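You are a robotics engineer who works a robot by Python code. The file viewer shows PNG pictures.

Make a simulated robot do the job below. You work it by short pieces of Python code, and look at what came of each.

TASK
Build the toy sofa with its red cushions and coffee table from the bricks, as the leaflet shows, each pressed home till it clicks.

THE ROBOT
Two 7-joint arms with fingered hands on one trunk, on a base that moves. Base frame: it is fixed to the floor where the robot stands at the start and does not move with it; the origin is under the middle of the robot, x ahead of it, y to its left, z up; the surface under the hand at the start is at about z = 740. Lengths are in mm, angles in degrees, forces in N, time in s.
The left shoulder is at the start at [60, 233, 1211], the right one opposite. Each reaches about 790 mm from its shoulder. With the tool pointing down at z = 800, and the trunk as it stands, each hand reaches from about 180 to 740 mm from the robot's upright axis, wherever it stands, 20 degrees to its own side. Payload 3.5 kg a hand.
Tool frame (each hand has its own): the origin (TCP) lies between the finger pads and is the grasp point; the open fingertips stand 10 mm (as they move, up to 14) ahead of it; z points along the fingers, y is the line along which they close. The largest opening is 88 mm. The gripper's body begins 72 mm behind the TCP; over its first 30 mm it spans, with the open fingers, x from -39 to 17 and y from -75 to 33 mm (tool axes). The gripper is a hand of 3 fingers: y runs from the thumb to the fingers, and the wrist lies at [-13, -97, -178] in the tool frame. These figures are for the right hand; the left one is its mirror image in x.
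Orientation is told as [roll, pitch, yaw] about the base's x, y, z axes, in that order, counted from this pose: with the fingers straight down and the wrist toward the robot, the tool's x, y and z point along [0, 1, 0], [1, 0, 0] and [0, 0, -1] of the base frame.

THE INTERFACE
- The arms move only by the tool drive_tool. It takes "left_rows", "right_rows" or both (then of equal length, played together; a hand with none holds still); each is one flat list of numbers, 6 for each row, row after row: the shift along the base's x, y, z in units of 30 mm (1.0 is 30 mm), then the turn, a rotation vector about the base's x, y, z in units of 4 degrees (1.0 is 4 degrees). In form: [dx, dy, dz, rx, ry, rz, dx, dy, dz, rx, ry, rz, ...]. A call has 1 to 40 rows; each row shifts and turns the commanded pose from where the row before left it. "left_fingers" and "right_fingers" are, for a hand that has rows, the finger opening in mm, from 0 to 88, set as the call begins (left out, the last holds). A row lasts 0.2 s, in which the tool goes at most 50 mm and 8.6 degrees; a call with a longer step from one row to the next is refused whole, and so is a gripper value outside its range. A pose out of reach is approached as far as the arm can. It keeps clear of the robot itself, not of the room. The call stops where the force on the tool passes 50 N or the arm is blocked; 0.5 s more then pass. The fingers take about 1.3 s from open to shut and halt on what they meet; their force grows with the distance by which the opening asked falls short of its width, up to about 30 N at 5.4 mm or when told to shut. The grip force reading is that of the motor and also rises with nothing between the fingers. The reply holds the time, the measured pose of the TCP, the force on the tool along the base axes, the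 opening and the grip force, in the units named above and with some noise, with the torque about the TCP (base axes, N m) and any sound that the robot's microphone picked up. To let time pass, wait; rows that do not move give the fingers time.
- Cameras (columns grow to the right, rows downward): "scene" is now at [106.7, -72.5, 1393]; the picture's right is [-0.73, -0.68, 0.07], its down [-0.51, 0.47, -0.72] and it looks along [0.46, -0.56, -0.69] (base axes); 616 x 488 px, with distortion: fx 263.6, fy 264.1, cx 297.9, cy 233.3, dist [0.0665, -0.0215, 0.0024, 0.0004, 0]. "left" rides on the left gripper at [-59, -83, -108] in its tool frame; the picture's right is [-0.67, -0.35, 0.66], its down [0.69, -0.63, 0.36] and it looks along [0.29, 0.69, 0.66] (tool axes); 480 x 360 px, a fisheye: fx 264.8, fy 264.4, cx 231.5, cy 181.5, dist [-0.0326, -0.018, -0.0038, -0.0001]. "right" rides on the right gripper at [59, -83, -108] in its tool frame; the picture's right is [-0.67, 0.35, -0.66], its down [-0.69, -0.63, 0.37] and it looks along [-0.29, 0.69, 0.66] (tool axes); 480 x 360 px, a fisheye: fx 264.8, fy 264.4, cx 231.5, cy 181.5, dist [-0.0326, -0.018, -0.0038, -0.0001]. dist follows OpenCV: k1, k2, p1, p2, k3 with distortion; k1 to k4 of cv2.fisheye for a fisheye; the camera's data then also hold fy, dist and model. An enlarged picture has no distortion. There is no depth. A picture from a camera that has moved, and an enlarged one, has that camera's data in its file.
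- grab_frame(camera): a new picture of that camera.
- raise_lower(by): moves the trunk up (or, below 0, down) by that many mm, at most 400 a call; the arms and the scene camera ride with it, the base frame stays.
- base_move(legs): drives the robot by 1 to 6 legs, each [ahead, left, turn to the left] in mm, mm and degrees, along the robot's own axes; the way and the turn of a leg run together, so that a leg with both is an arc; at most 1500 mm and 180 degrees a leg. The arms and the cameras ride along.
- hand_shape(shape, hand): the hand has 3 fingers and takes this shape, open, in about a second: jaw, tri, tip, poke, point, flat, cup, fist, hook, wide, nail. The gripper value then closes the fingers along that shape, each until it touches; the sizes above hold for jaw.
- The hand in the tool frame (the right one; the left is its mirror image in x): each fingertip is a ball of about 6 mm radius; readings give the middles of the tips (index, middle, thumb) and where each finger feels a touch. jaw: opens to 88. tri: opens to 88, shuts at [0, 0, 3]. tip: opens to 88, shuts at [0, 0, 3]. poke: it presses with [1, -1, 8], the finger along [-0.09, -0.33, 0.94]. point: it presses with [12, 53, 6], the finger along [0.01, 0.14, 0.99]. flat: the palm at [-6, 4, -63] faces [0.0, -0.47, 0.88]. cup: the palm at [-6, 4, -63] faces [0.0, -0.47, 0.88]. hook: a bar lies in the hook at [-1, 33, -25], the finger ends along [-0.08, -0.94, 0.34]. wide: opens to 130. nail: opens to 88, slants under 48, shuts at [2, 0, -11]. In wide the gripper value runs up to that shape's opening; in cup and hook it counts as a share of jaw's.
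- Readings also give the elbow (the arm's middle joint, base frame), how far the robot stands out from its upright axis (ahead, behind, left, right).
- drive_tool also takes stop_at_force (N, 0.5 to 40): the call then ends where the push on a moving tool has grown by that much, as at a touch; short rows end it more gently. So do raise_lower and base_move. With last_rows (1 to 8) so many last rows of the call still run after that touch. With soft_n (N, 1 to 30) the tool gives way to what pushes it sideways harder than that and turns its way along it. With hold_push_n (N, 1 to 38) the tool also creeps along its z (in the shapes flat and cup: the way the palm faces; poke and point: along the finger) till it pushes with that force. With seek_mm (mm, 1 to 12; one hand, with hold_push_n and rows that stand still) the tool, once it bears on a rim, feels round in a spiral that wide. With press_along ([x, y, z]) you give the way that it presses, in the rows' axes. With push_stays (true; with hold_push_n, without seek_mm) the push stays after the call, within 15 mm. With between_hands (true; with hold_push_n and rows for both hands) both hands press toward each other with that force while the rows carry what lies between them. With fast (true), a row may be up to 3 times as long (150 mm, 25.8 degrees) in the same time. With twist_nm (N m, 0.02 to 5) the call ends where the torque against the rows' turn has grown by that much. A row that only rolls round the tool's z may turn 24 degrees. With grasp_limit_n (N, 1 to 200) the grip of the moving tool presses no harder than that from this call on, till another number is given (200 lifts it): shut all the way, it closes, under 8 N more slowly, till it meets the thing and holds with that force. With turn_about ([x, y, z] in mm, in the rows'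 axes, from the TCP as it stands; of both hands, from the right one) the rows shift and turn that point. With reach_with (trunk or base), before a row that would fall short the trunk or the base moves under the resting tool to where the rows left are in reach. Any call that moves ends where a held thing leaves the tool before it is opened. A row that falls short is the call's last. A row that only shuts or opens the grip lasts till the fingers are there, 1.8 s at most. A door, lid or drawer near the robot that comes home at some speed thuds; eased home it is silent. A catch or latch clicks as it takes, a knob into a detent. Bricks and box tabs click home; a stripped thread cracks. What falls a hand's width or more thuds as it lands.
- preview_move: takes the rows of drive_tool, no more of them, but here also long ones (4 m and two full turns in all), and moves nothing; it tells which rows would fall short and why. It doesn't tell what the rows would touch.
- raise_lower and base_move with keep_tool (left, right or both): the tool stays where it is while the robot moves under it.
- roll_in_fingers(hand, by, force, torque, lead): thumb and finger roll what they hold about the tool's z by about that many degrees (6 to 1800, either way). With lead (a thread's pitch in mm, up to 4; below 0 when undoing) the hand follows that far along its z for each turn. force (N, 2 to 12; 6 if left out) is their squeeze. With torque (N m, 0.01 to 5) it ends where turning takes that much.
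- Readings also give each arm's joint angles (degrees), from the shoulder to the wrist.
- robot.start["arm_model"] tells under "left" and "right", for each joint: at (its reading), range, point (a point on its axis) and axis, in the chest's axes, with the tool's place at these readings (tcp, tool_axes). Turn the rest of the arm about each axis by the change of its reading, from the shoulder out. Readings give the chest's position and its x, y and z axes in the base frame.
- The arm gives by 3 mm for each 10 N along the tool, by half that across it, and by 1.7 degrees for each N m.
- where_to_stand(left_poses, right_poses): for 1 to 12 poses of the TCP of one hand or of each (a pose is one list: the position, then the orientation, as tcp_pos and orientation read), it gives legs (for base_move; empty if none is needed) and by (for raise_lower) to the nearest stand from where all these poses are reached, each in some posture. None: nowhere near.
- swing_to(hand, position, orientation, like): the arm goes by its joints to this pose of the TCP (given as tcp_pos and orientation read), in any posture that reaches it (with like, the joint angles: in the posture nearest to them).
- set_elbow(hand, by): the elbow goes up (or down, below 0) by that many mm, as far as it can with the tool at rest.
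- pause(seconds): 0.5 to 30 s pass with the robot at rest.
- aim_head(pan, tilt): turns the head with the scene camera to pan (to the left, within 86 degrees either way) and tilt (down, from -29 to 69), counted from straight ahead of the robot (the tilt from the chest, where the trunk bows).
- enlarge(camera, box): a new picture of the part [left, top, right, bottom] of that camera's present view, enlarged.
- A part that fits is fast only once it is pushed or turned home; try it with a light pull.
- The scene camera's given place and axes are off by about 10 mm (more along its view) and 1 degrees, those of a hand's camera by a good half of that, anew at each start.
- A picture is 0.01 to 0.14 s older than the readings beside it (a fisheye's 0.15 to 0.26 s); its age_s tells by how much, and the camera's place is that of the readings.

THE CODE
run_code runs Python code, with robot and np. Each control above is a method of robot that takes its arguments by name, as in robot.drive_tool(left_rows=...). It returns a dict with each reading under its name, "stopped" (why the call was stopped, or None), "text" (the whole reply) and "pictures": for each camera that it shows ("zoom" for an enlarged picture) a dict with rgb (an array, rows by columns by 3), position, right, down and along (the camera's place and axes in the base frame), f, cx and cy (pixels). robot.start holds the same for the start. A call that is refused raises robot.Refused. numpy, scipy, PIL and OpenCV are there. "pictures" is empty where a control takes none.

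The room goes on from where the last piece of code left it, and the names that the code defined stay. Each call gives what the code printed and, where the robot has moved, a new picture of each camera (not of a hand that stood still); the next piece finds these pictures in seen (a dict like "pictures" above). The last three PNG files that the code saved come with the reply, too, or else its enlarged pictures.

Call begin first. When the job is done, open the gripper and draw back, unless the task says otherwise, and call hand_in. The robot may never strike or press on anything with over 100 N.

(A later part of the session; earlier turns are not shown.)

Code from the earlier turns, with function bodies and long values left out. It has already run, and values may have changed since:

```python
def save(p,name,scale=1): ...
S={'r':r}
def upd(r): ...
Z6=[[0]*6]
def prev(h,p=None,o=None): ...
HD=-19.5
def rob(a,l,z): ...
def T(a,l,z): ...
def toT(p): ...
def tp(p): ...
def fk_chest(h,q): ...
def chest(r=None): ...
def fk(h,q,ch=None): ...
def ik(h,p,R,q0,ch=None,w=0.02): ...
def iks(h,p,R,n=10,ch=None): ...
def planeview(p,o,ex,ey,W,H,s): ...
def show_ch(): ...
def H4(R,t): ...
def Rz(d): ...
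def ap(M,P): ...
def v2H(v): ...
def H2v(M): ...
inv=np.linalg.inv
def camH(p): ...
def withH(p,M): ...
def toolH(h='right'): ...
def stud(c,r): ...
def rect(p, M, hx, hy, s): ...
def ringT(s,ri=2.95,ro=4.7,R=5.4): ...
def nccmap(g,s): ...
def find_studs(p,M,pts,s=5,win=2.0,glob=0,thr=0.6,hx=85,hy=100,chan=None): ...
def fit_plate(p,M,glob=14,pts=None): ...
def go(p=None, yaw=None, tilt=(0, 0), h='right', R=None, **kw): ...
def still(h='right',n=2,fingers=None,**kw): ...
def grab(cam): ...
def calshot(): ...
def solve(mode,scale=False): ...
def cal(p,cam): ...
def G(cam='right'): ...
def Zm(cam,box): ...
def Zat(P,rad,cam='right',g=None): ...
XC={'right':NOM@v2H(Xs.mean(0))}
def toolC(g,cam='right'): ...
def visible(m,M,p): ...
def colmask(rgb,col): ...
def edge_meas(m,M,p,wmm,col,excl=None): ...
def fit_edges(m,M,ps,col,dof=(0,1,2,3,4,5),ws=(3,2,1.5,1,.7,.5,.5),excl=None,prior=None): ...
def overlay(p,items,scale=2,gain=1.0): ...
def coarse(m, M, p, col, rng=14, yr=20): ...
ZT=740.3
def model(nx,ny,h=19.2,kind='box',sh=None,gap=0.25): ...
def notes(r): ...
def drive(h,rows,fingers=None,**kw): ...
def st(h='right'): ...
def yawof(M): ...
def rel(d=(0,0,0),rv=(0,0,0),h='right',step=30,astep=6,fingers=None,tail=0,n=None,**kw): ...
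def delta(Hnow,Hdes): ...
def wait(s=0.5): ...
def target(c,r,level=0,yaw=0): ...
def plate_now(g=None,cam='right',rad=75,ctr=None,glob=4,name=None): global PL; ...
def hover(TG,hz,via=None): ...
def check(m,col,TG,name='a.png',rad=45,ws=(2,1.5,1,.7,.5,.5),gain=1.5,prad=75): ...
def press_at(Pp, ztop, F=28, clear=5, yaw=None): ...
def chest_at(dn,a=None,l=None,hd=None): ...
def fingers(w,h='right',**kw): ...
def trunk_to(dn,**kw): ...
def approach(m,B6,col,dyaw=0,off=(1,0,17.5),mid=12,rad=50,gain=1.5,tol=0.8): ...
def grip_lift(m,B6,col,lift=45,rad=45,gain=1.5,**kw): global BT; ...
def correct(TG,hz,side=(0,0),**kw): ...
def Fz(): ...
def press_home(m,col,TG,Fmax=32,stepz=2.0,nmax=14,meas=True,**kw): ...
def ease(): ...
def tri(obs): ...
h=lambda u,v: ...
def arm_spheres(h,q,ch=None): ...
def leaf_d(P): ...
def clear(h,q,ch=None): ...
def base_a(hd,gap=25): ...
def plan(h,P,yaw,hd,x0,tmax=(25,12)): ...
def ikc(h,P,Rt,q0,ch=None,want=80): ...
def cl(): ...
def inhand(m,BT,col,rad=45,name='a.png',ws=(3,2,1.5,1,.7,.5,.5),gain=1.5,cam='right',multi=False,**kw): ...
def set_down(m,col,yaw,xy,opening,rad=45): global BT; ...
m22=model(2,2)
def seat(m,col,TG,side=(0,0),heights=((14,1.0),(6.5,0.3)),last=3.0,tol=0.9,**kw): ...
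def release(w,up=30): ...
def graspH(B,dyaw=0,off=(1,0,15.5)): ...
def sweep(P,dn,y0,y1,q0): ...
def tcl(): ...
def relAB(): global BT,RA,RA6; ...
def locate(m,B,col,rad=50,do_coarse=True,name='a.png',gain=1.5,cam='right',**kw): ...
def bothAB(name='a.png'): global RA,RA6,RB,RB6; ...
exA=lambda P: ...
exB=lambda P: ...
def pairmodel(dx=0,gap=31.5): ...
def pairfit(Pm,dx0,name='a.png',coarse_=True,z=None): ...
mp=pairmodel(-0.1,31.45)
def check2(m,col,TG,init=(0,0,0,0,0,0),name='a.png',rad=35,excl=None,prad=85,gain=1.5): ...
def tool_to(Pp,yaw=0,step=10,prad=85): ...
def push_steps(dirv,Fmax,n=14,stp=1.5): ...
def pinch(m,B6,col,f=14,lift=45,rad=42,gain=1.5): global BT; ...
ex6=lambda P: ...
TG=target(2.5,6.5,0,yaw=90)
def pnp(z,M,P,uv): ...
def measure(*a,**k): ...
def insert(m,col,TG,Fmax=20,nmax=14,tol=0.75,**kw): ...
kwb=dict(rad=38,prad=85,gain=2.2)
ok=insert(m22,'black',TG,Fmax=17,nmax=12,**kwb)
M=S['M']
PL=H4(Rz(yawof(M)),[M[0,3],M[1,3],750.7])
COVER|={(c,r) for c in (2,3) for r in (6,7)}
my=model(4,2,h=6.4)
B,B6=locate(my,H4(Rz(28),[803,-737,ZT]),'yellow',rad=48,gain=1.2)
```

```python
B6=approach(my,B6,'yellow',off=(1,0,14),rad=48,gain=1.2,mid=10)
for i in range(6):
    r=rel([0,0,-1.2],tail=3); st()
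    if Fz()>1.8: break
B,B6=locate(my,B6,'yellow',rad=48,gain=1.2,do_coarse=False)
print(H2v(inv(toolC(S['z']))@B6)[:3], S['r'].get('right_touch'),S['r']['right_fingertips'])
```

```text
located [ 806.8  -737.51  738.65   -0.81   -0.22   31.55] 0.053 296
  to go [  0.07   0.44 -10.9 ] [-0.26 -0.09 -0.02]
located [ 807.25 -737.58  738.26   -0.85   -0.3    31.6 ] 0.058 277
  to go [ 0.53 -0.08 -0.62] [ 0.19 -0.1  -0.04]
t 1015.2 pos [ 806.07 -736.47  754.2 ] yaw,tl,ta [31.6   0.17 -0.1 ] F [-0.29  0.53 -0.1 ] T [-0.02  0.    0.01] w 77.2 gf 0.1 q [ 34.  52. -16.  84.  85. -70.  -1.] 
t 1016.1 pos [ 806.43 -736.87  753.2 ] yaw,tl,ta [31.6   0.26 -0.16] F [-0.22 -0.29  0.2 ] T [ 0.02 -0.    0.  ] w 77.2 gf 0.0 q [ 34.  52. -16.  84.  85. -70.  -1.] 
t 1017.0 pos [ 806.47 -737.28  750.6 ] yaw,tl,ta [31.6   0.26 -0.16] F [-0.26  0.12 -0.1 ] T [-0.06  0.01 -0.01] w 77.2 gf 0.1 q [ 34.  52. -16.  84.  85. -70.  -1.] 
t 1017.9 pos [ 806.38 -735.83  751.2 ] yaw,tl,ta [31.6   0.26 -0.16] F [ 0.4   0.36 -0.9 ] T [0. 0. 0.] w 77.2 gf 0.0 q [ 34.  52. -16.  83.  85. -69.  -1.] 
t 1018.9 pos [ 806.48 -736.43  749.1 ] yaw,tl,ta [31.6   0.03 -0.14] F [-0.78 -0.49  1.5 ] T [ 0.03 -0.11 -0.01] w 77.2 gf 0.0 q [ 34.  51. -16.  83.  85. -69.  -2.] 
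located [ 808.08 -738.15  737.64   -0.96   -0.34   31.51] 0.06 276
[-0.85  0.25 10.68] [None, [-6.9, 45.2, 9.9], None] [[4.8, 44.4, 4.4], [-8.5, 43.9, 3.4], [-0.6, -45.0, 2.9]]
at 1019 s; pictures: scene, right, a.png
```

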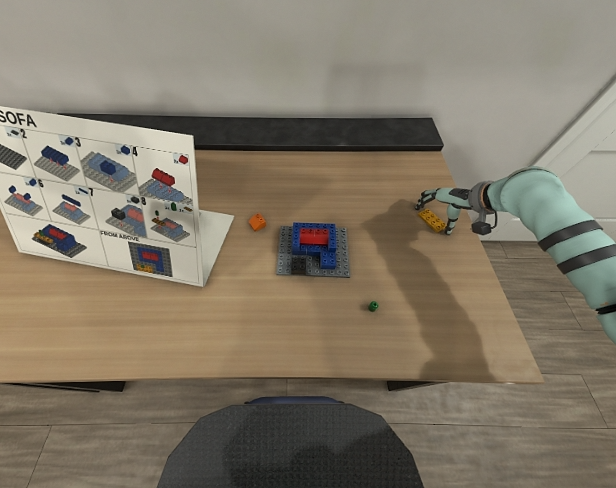

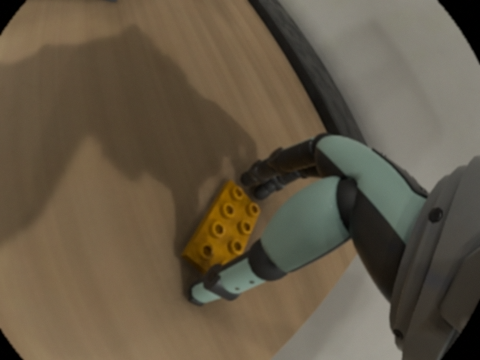

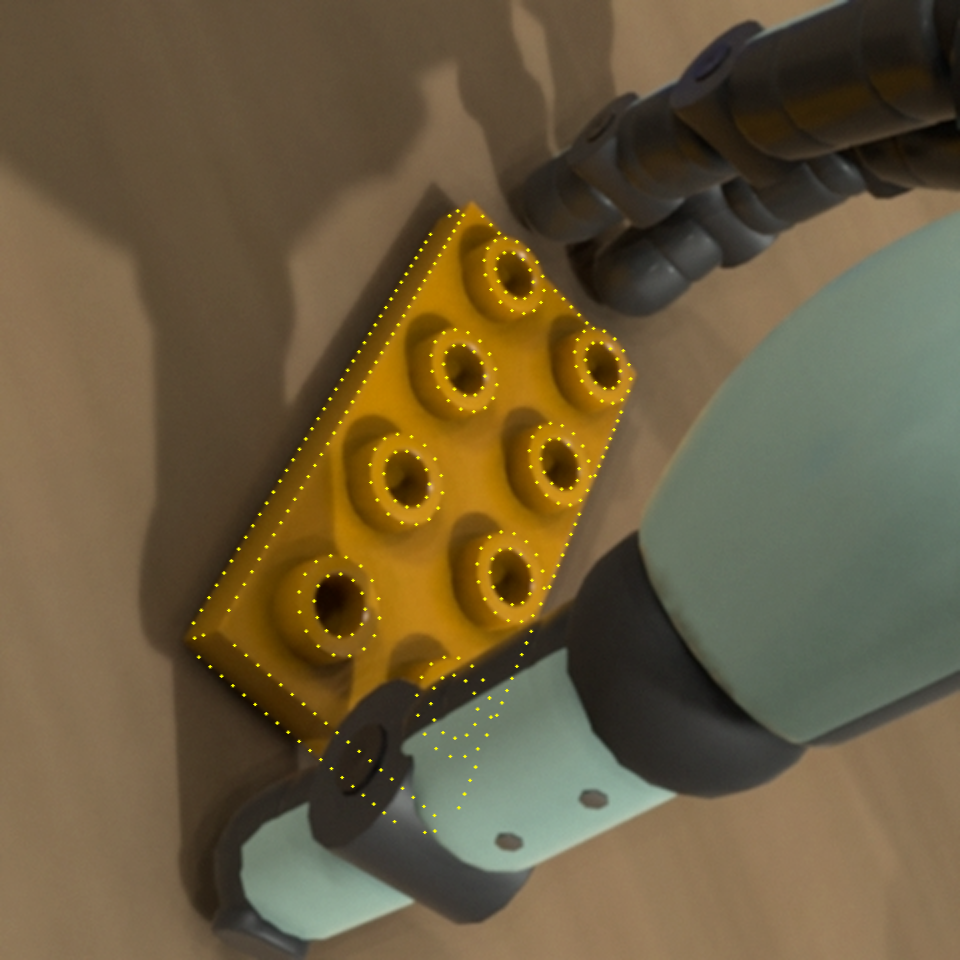

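```python
rel([0,0,-1.0],tail=3); st()
BT=inv(toolC(S['z']))@B6
drive('right',Z6,0,grasp_limit_n=5); wait(1.0); st(); print(S['r'].get('right_touch'),S['r']['right_fingertips'])
drive('right',Z6,0,grasp_limit_n=10); wait(1.0); st(); print(S['r'].get('right_touch'),S['r']['right_fingertips'])
BT=inhand(my,BT,'yellow',rad=48,gain=1.2,name='b.png')
rel([0,0,9],step=3); wait(1); st(); print(S['r'].get('right_touch'),S['r']['right_fingertips'])
BT=inhand(my,BT,'yellow',rad=48,gain=1.2)
```

```text
t 1019.8 pos [ 806.09 -737.42  749.7 ] yaw,tl,ta [31.5  -0.33 -0.15] F [-0.03 -0.22  3.8 ] T [ 0.08 -0.22 -0.01] w 78.2 gf 0.1 q [ 34.  51. -16.  83.  85. -69.  -2.] 
t 1021.7 pos [ 806.51 -735.89  751.1 ] yaw,tl,ta [31.6  -0.28 -0.07] F [1.89 0.35 4.4 ] T [ 0.06 -0.24  0.02] w 66.5 gf 0.0 q [ 34.  51. -16.  83.  85. -69.  -2.] 
[None, [-7.4, 35.5, 9.8], None] [[4.9, 39.3, 4.2], [-9.7, 35.3, 3.0], [0.3, -41.5, 2.8]]
t 1023.4 pos [ 806.2  -736.21  751.2 ] yaw,tl,ta [31.5  -0.22  0.02] F [0.15 0.48 3.7 ] T [ 0.08 -0.13 -0.03] w 64.8 gf 10.2 q [ 34.  51. -16.  83.  85. -69.  -2.] 
[[6.7, 37.0, 8.9], [-10.3, 30.0, 3.9], [-0.8, -33.6, 3.7]] [[5.1, 34.8, 4.5], [-10.3, 32.9, 2.8], [0.2, -37.6, 3.5]]
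in hand (y,x,up | rot): [ -0.69  -0.96 -10.72  -0.76   0.27  -2.1 ] 0.055 270
t 1025.5 pos [ 805.95 -736.41  759.3 ] yaw,tl,ta [31.7  -0.02 -0.22] F [0.73 1.53 3.4 ] T [ 0.03 -0.12 -0.01] w 38.2 gf 10.6 q [ 34.  52. -16.  84.  86. -70.  -0.] 
[[6.9, 24.2, 9.2], [-8.9, 24.0, 8.7], [0.3, -29.5, 9.0]] [[6.2, 23.8, 3.2], [-9.1, 25.6, 4.1], [0.2, -28.2, 2.0]]
in hand (y,x,up | rot): [  6.19  -3.09 -20.73  -1.4   -4.9    1.75] 0.064 144
at 1025 s; pictures: scene, right, b.png, a.png
```

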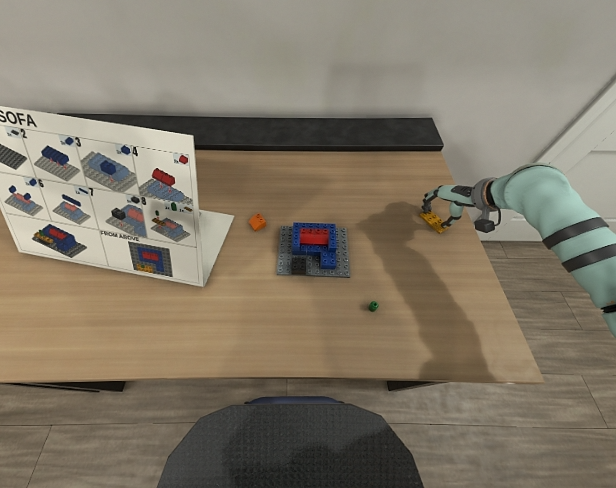

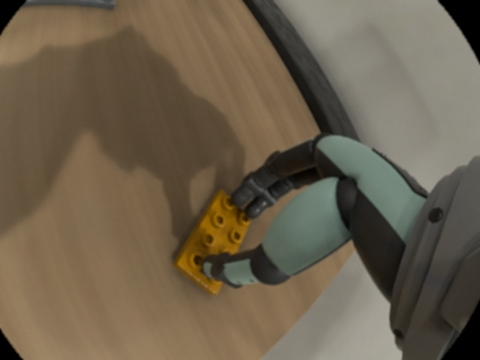

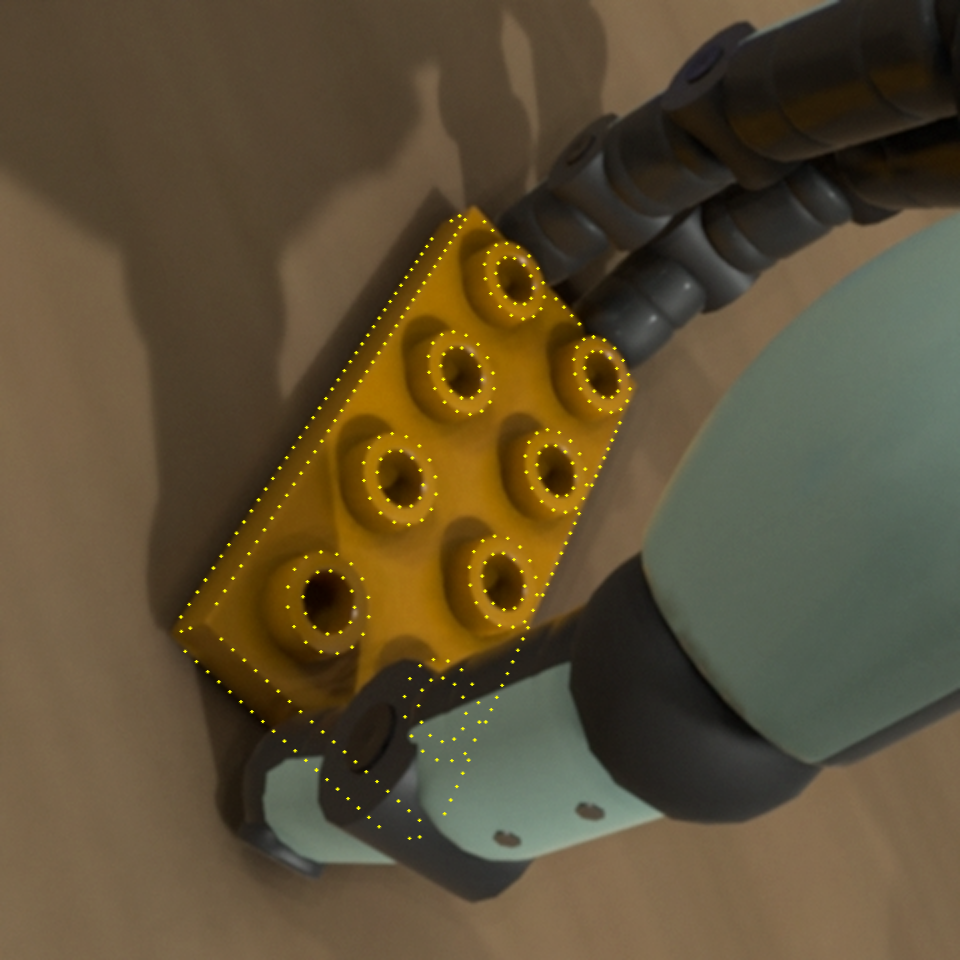

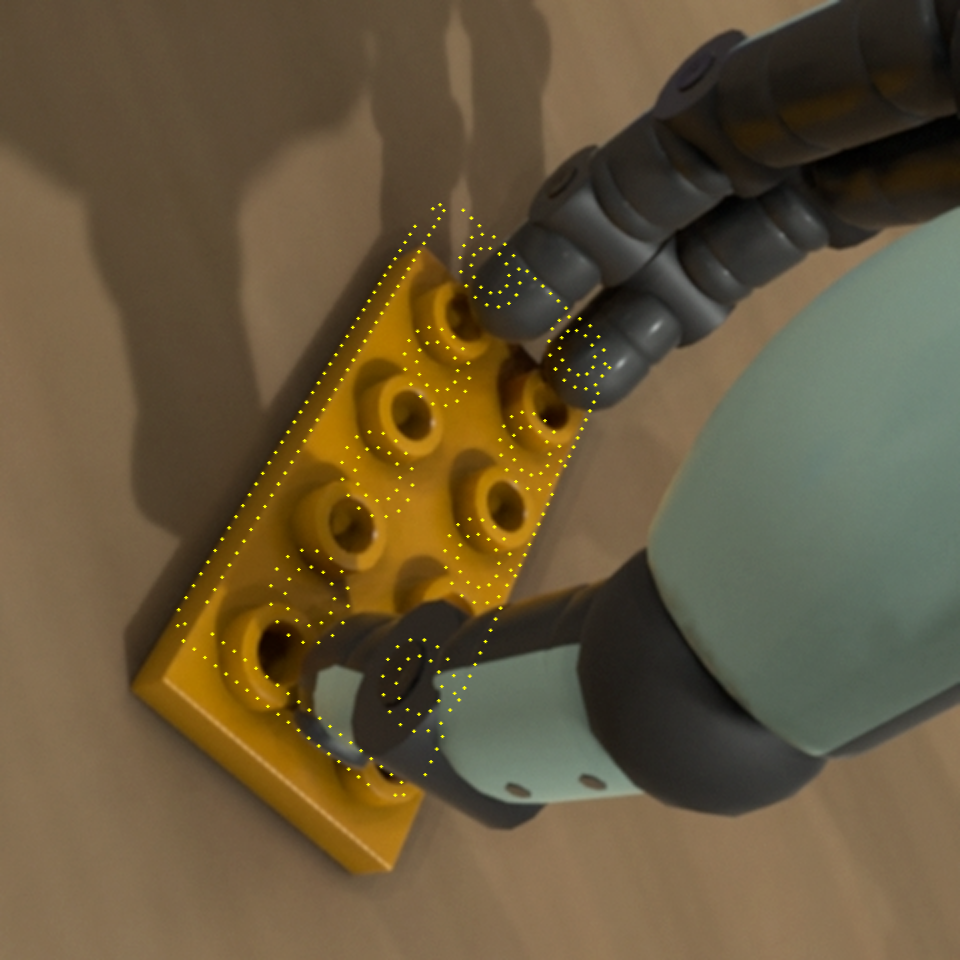

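```python
still(n=1,fingers=44); rel([0,0,40],step=8); fingers(70); wait(); st()
B,B6=locate(my,H4(Rz(30),[807,-737,ZT]),'yellow',rad=48,gain=1.2)
for y in (-59,121):
    print(y,prev('right',T(807,-737,800),[0,0,HD+y])); print(prev('right',T(807,-737,743),[0,0,HD+y]))
r=upd(robot.hand_shape(shape='nail',hand='right')); 
for w in (44,32,42):
    fingers(w); wait(); print(w,S['r']['right_fingertips'],S['r']['right_grip_width'])
g=G(); Ht=toolC(g); z=Zat(ap(Ht,[0,0,-15]),50,'right',g); save(np.clip(z['rgb']*1.6,0,255).astype(np.uint8),'b.png')
z=Zat(ap(Ht,[0,0,-25]),60,'scene'); save(np.clip(z['rgb']*1.3,0,255).astype(np.uint8),'c.png')
```

```text
t 1029.5 pos [ 807.72 -736.63  796.7 ] yaw,tl,ta [31.6   0.2  -0.24] F [1.37 1.23 0.3 ] T [-0.    0.01 -0.01] w 70.6 gf 0.0 q [ 36.  56. -16.  88.  89. -74.   5.] 
located [ 803.92 -741.74  739.81   -0.59   -0.59   32.96] 0.048 353
-59 every row is in reach
right fingertips at the last pose, as now bent (base frame): [[527.0, -1003.0, 797.0], [513.0, -1006.0, 798.0], [505.0, -923.0, 798.0]]
every row is in reach
right fingertips at the last pose, as now bent (base frame): [[527.0, -1003.0, 739.0], [513.0, -1006.0, 740.0], [505.0, -923.0, 740.0]]
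121 every row is in reach
right fingertips at the last pose, as now bent (base frame): [[501.0, -925.0, 797.0], [514.0, -922.0, 798.0], [522.0, -1005.0, 798.0]]
right hand would fall short: row 12 (row 12: the arm is stretched; short by 4.0 mm and 7.0 degrees; the last pose is in reach with the trunk moved by -100.0 mm; with reach_with the robot looks for a place from which the rows are in reach)
right fingertips at the last pose, as now bent (base frame): [[501.0, -925.0, 739.0], [514.0, -922.0, 740.0], [522.0, -1005.0, 740.0]]
44 [[-0.3, 27.9, -11.2], [-8.4, -3.0, -39.7], [-0.1, -29.1, -10.1]] 43.9
32 [[1.5, 21.9, -9.9], [-8.0, -2.9, -39.4], [1.3, -22.3, -10.4]] 31.0
42 [[-0.4, 25.9, -9.6], [-8.0, -2.9, -39.4], [1.9, -27.9, -11.1]] 41.0
at 1036 s; pictures: scene, right, a.png, b.png, c.png
```

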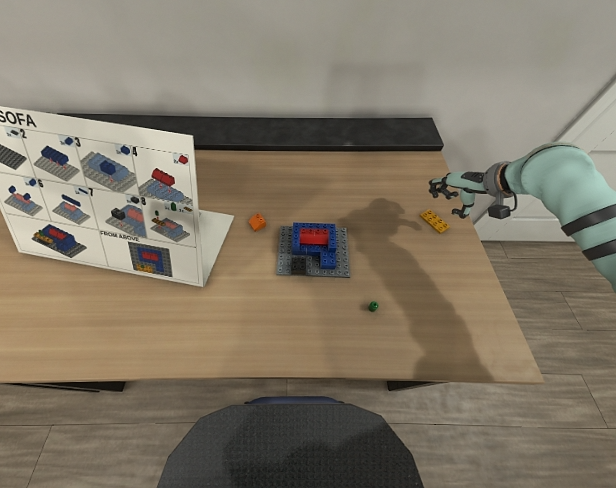

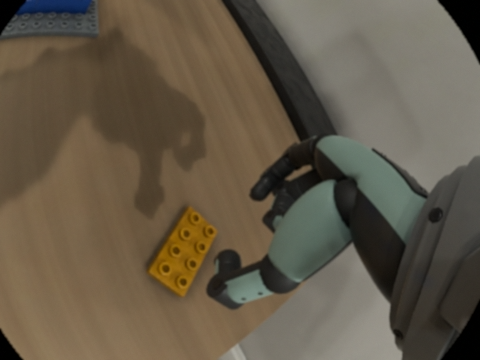

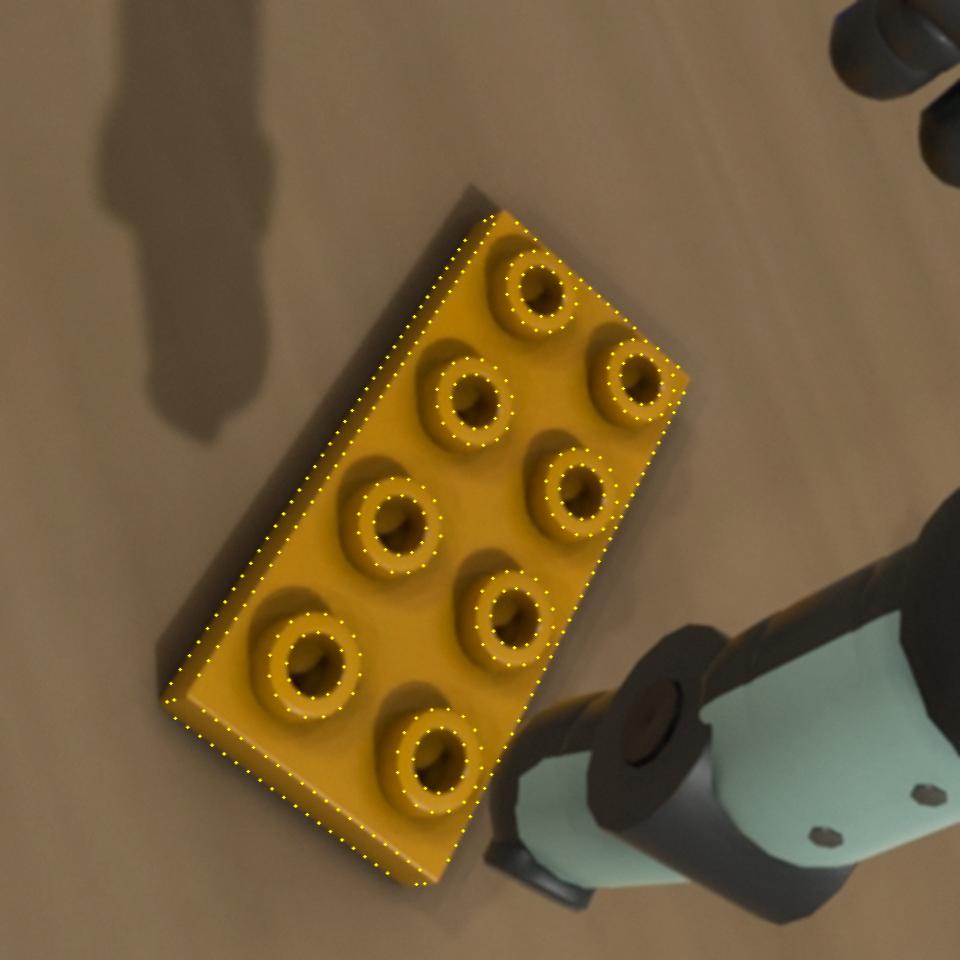

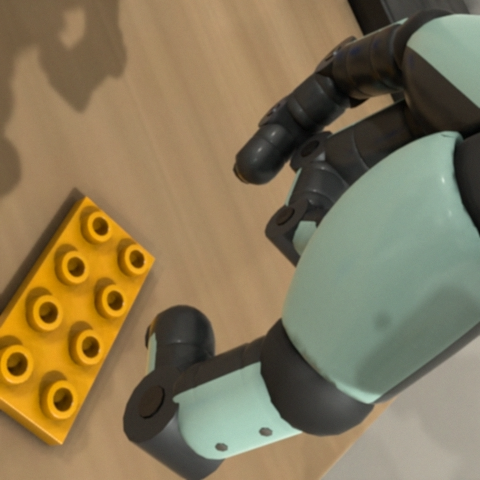

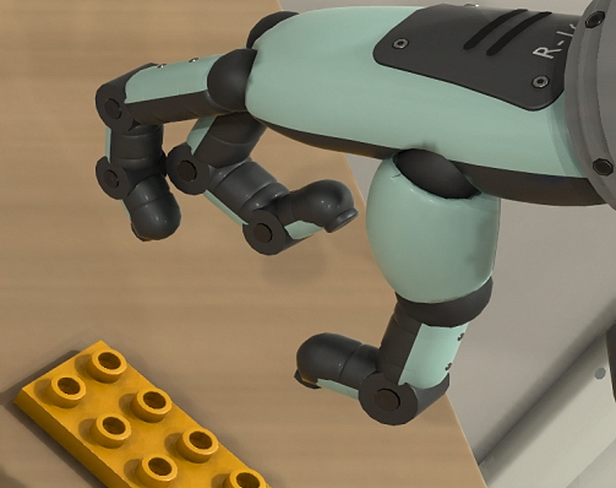

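```python
YB=B6.copy()
rel([0,0,25]); r=upd(robot.hand_shape(shape='jaw',hand='right')); fingers(40)
go([700,-650,825],10); tcl()
trunk_to(240,keep_tool='right')
print(prev('right',T(588,-555,795),[0,0,HD+5])); print(prev('right',T(588,-555,756),[0,0,HD+5]))
go([588,-555,820],5); tcl(); go([588,-555,798],5); wait(); st(); tcl()
mg=model(1,1,kind='round')
B,B6=locate(mg,H4(Rz(5),[588,-555,ZT]),'green',rad=30,gain=1.8,yr=4)
```

```text
table clearance 159 6
[-240.0, 215.0] [   6.26    3.28 1161.4 ] 7.232732604723834 [523.0, 259.0, 529.0, 542.0] [ 589.29  -13.15 1082.5 ] [ 696.96 -651.52  826.7 ]
every row is in reach
right fingertips at the last pose, as now bent (base frame): [[396.0, -721.0, 792.0], [392.0, -734.0, 792.0], [343.0, -712.0, 793.0]]
every row is in reach
right fingertips at the last pose, as now bent (base frame): [[395.0, -720.0, 753.0], [392.0, -734.0, 753.0], [343.0, -712.0, 754.0]]
   table clearance 160 6
t 1045.1 pos [ 587.71 -556.01  796.6 ] yaw,tl,ta [ 5.3  -0.11 -0.09] F [ 0.57 -0.12  0.6 ] T [ 0.02  0.02 -0.03] w 40.2 gf 0.1 q [  11.   39.  -38.  134.   36. -100.   81.] 
   table clearance 162 16
located [ 591.86 -556.57  738.22    0.24    0.04  -15.9 ] 0.036 62
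at 1045 s; pictures: scene, right, left, a.png
```

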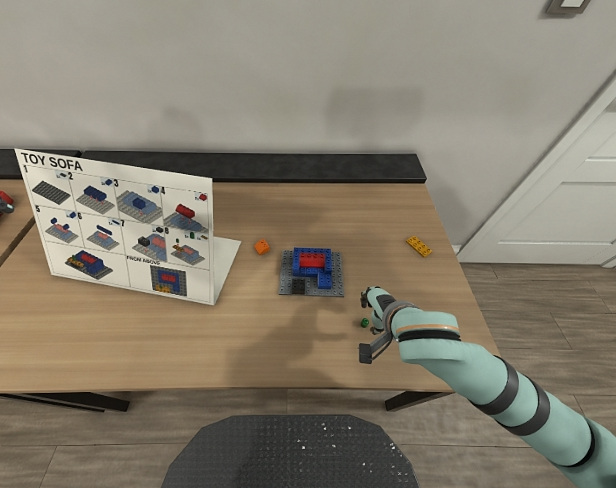

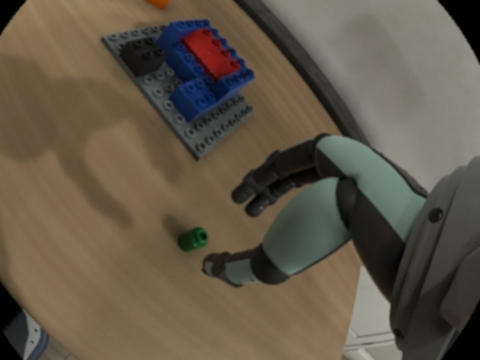

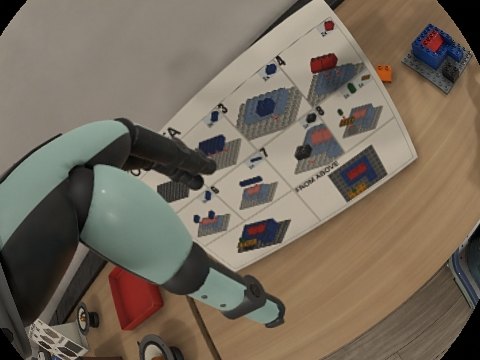

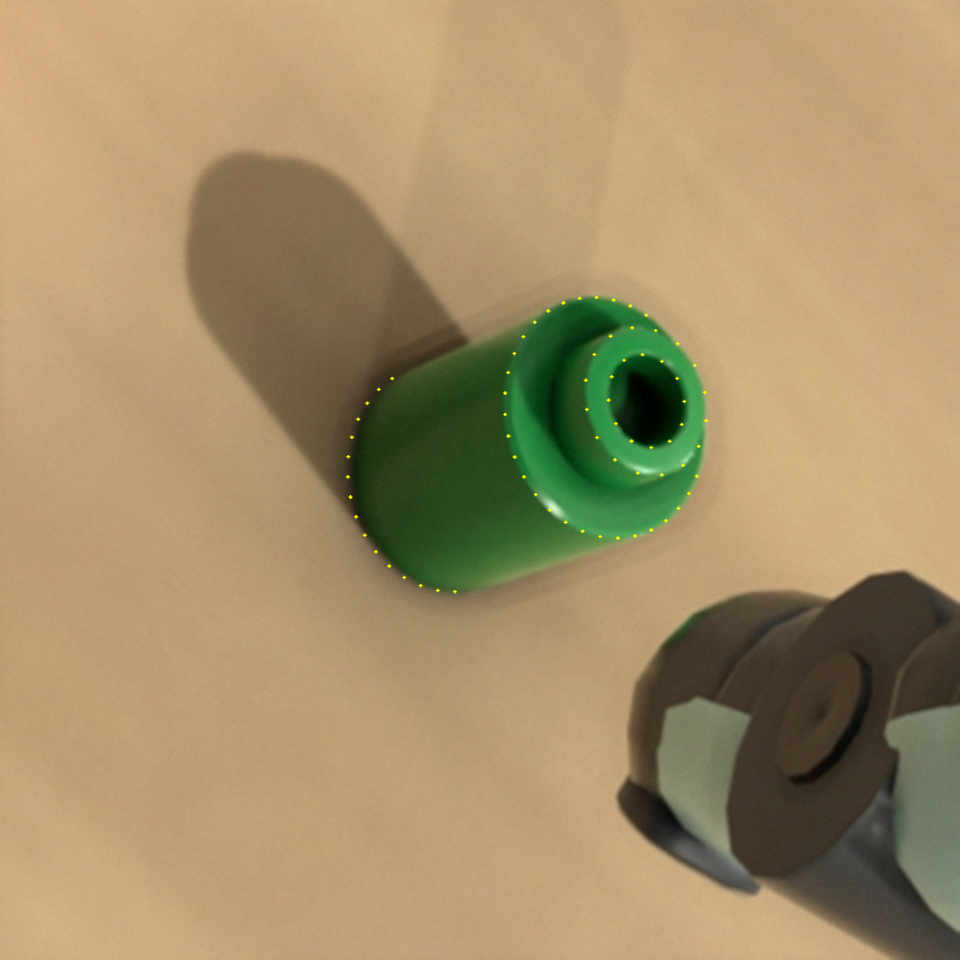

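```python
def locg(B,yaw,name='a.png',rad=28):
    z=Zat(B[:3,3]+[0,0,10],rad); B=H4(Rz(yaw),B[:3,3])
    M0=fit_edges(mg,B,z,'green',dof=(0,1),ws=(3,2,1.5))[0]
    B6,e,n=fit_edges(mg,M0,z,'green',dof=(0,1,2),ws=(2,1.5,1,.7,.5,.5)); print('green',H2v(B6),round(e,3),n)
    if name: save(overlay(z,[(mg,B6)],2,1.8),name)
    S['z']=z; return B6
fingers(32); GB=locg(B6,5); off=(1.5,0,17.5)
d,rv=delta(toolC(S['z']),graspH(GB,0,off)); rel([d[0],d[1],0],rv,step=15); rel([0,0,d[2]+14],step=8,stop_at_force=4); wait()
for i in range(3):
    GB=locg(GB,5); d,rv=delta(toolC(S['z']),graspH(GB,0,off)); print('to go',d,rv)
    if i>0 and np.abs(d).max()<.8: break
    if i<2: rel(d,rv,step=4,tail=2); wait()
st(); tcl(); print(S['r']['right_fingertips'])
```

```text
green [ 592.11 -556.67  738.11    0.      0.      5.  ] 0.035 59
green [ 592.27 -555.75  739.88    0.      0.      5.  ] 0.047 59
to go [  0.9   -0.52 -13.57] [-0.    0.14 -0.28]
green [ 591.62 -556.15  739.02    0.      0.      5.  ] 0.054 60
to go [ 0.23  0.32 -0.37] [-0.01  0.04  0.1 ]
t 1050.2 pos [ 590.42 -555.26  756.4 ] yaw,tl,ta [4.8  0.01 0.1 ] F [-0.12 -0.57  0.1 ] T [-0.03 -0.02 -0.02] w 32.6 gf 0.0 q [ 10.  39. -42. 127.  28. -91.  80.] 
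   table clearance 123 16
[[4.6, 22.5, 2.9], [-9.1, 22.3, 3.3], [-0.5, -22.8, 1.8]]
at 1050 s; pictures: scene, right, a.png
```

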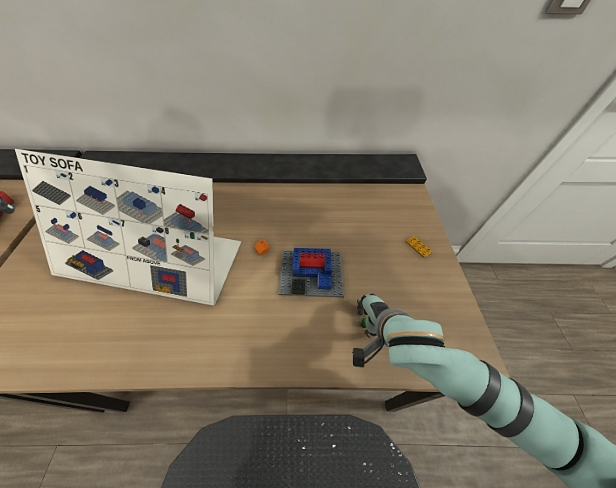

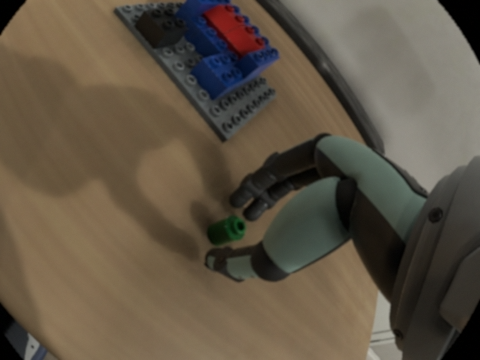

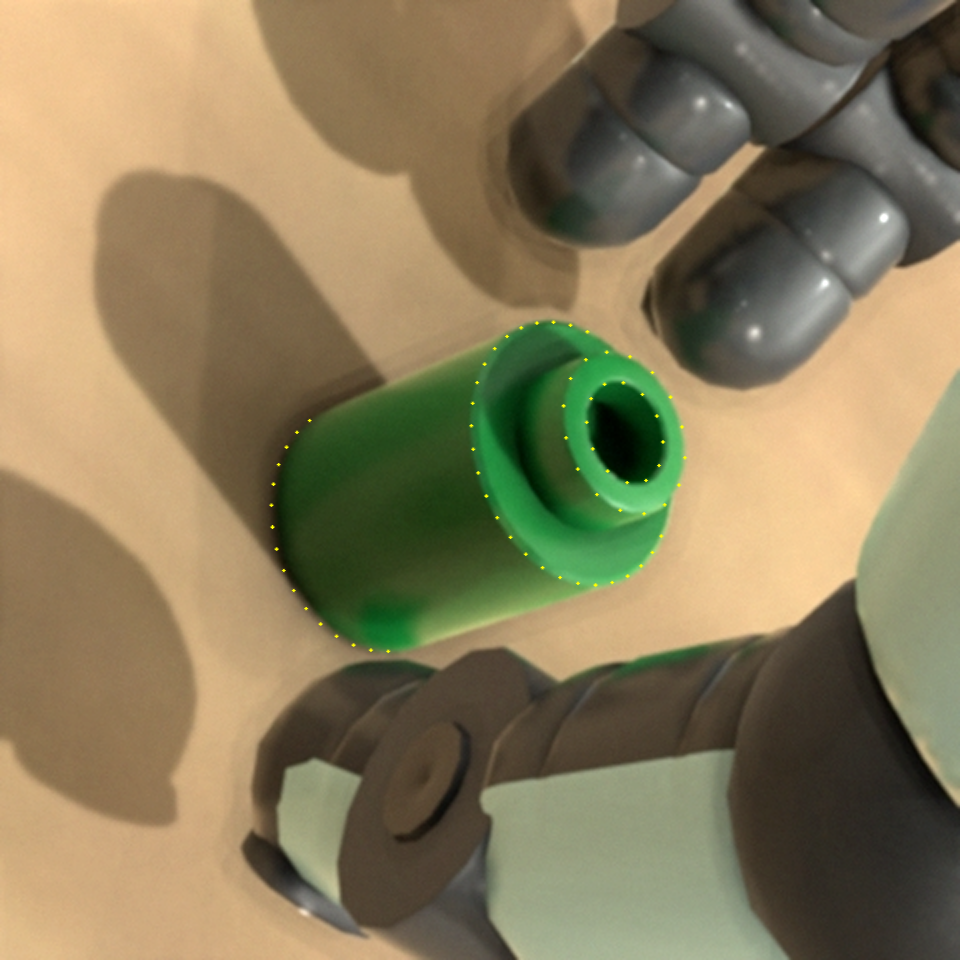

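```python
rel([-1.0,0,0],tail=2); fingers(22); wait(); GB=locg(GB,5,name=None)
BT=inv(toolC(S['z']))@GB
drive('right',Z6,0,grasp_limit_n=4); wait(1.5); st(); print(S['r'].get('right_touch'),S['r']['right_fingertips'])
BT=inhand(mg,BT,'green',rad=28,gain=1.8,dof=(0,1,2,3,4),name='b.png')
drive('right',Z6,0,grasp_limit_n=7); wait(1.0); st(); print(S['r'].get('right_touch'),S['r']['right_fingertips'])
rel([0,0,6],step=3); wait(1.0); st(); print(S['r'].get('right_touch'),S['r']['right_fingertips'])
BT=inhand(mg,BT,'green',rad=28,gain=1.8,dof=(0,1,2,3,4))
```

```text
green [ 592.82 -556.07  739.98    0.      0.      5.  ] 0.042 57
t 1055.8 pos [ 590.31 -553.18  757.8 ] yaw,tl,ta [4.8  0.01 0.1 ] F [-1.34  0.8   0.3 ] T [ 0.02 -0.   -0.01] w 8.5 gf 3.8 q [ 10.  39. -42. 128.  28. -91.  80.] 
[[3.0, 6.2, 4.6], [-5.9, 5.4, 3.4], [0.5, -7.8, 3.0]] [[5.3, 9.3, 4.1], [-8.9, 8.6, 3.8], [0.1, -12.7, 1.7]]
in hand (y,x,up | rot): [  3.32  -4.84 -21.53  -0.4   -0.54   0.06] 0.048 46
t 1057.3 pos [ 590.31 -553.18  757.7 ] yaw,tl,ta [4.8  0.01 0.1 ] F [0.57 0.2  0.2 ] T [ 0.02 -0.02  0.02] w 8.7 gf 7.1 q [ 10.  39. -42. 128.  28. -91.  80.] 
[[3.4, 6.1, 3.5], [-6.6, 5.0, 2.8], [-0.3, -7.9, 2.1]] [[5.0, 9.8, 3.3], [-9.1, 8.2, 2.6], [-0.9, -13.2, 2.0]]
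t 1059.1 pos [ 589.61 -554.49  763.7 ] yaw,tl,ta [4.8  0.01 0.1 ] F [-0.1   0.28 -0.2 ] T [0.02 0.02 0.02] w 8.8 gf 7.0 q [ 10.  39. -41. 128.  29. -92.  80.] 
[[2.8, 5.9, 2.7], [-6.7, 4.2, 3.0], [-0.5, -8.3, 2.3]] [[5.0, 9.8, 3.3], [-9.1, 8.2, 2.6], [-0.9, -13.2, 2.0]]
in hand (y,x,up | rot): [  1.48  -4.22 -19.35  -1.33   0.16   0.1 ] 0.035 43
at 1059 s; pictures: scene, right, b.png, a.png
```

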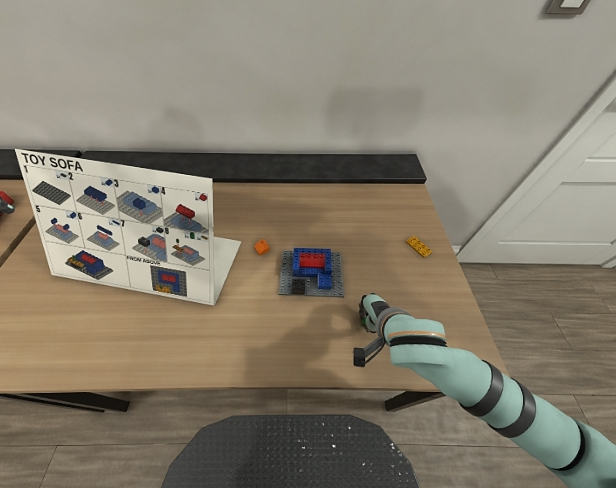

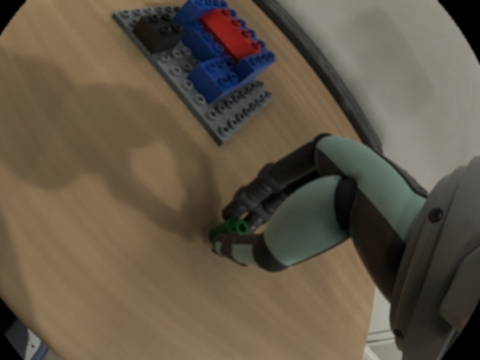

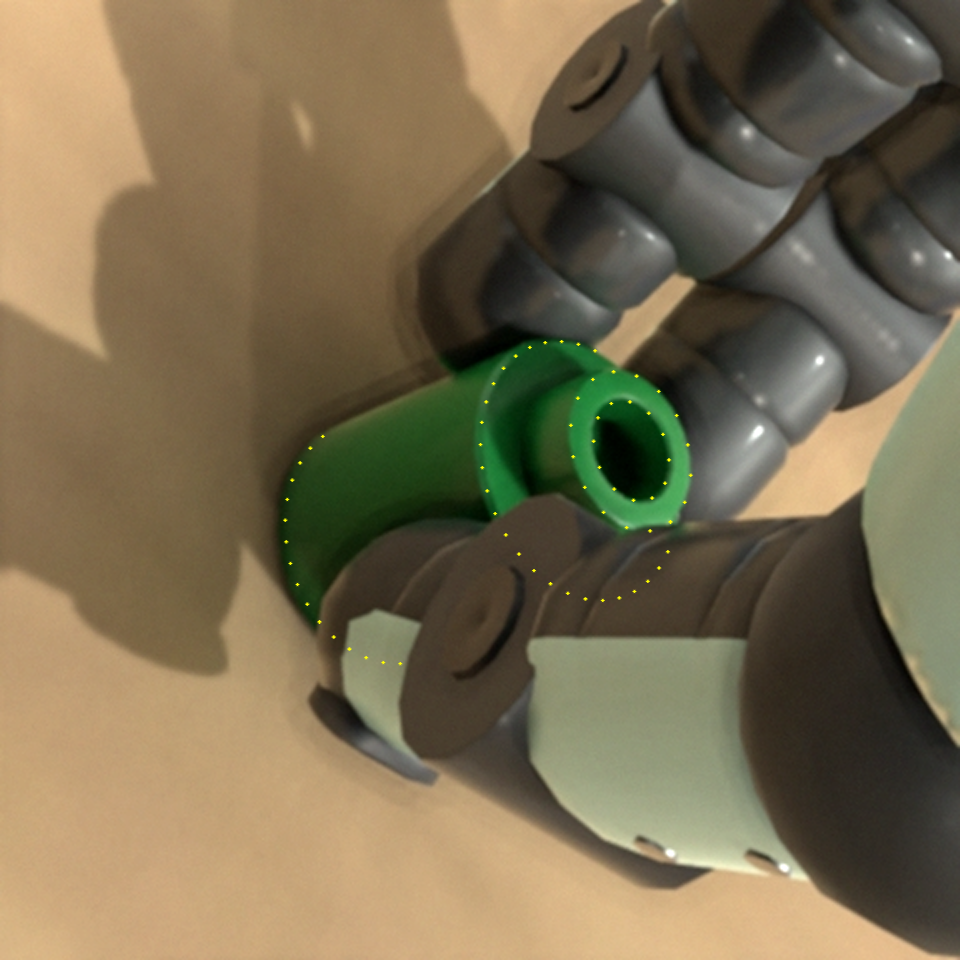

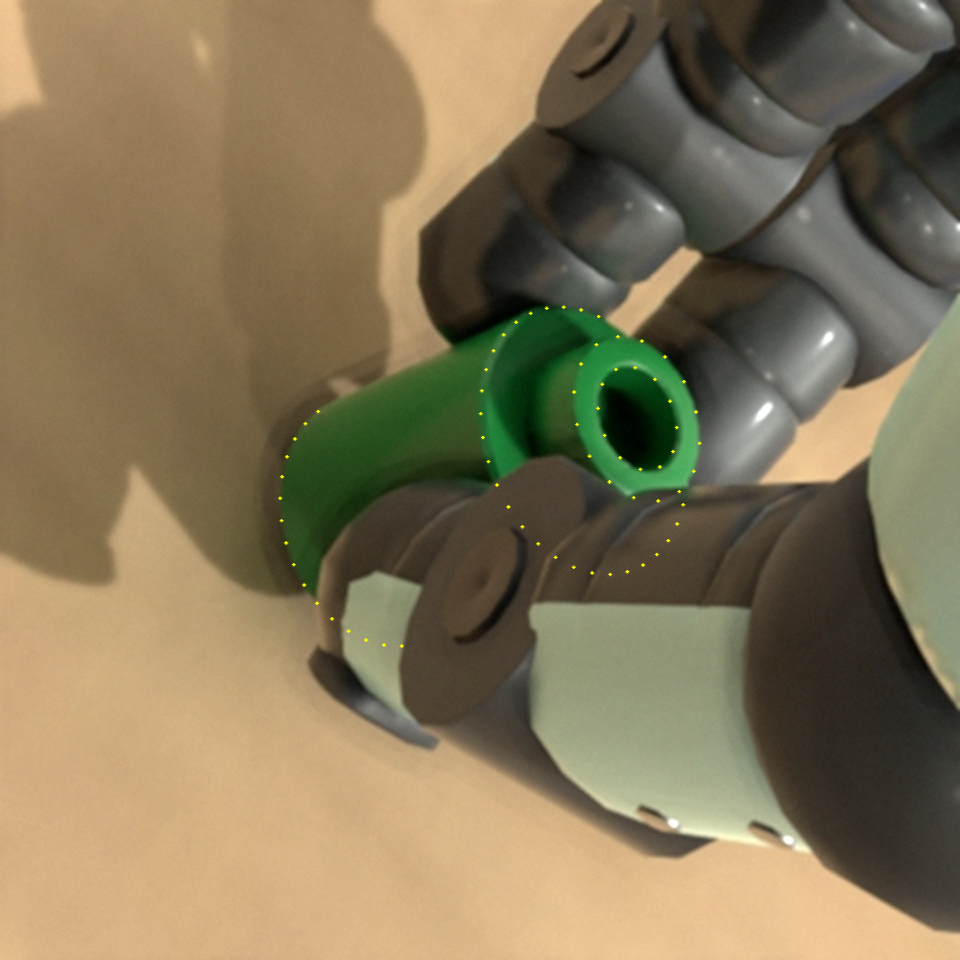

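```python
cp=XC['right'][:3,3]; p=BT[:3,3]; dirv=(p+[0,0,-12]-cp); BT[:3,3]=p+dirv*(17.8-p[2])/dirv[2]; print(BT[:3,3])
rel([0,0,45],step=10); wait()
for i in range(2): BT=inhand(mg,BT,'green',rad=28,gain=1.8,dof=(0,1,3,4),ws=(1,.7,.5,.5),name=None)
go([700,-660,815],5,step=20); trunk_to(185,keep_tool='right')
YB=H4(Rz(yawof(YB)),[YB[0,3],YB[1,3],739.3])
GY=H4(Rz(-28),[8,-8,6.4])     # green in the yellow plate's frame
Hd=YB@GY@H4(np.eye(3),[0,0,30])@inv(BT); print(H2v(Hd)[:3])
go(Hd[:3,3]+[0,0,15],R=Hd[:3,:3],step=20); go(Hd[:3,3],R=Hd[:3,:3],step=10); wait(); st(); tcl()
B,YB=locate(my,YB,'yellow',rad=48,gain=1.2,do_coarse=False)
BT=inhand(mg,BT,'green',rad=28,gain=1.8,dof=(0,1,3,4),ws=(1,.7,.5,.5),name='b.png')
```

```text
[-3.37  0.28 17.8 ]
in hand (y,x,up | rot): [ -0.18  -3.32 -17.8   -0.67   1.1    0.09] 0.03 39
in hand (y,x,up | rot): [ -0.12  -3.29 -17.82  -0.57   1.02   0.08] 0.04 40
[-185.0, 270.0] [  26.57    3.47 1107.5 ] 10.941112661100261 [512.0, 259.0, 512.0, 558.0] [ 588.52  -12.46 1028.6 ] [ 699.17 -661.35  815.3 ]
[ 814.53 -741.01  793.55]
t 1068.3 pos [ 814.96 -740.01  792.9 ] yaw,tl,ta [ 5.02 -1.13  0.8 ] F [0.19 0.07 0.4 ] T [-0.01  0.02  0.01] w 8.4 gf 6.5 q [ 34.  55. -19.  93.  66. -72.  41.] 
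   table clearance 151 6
located [ 803.9  -742.97  740.27   -0.62   -0.38   33.04] 0.073 284
in hand (y,x,up | rot): [  0.2   -4.14 -17.81  -1.83   1.4    0.1 ] 0.07 41
at 1068 s; pictures: scene, right, left, a.png, b.png
```

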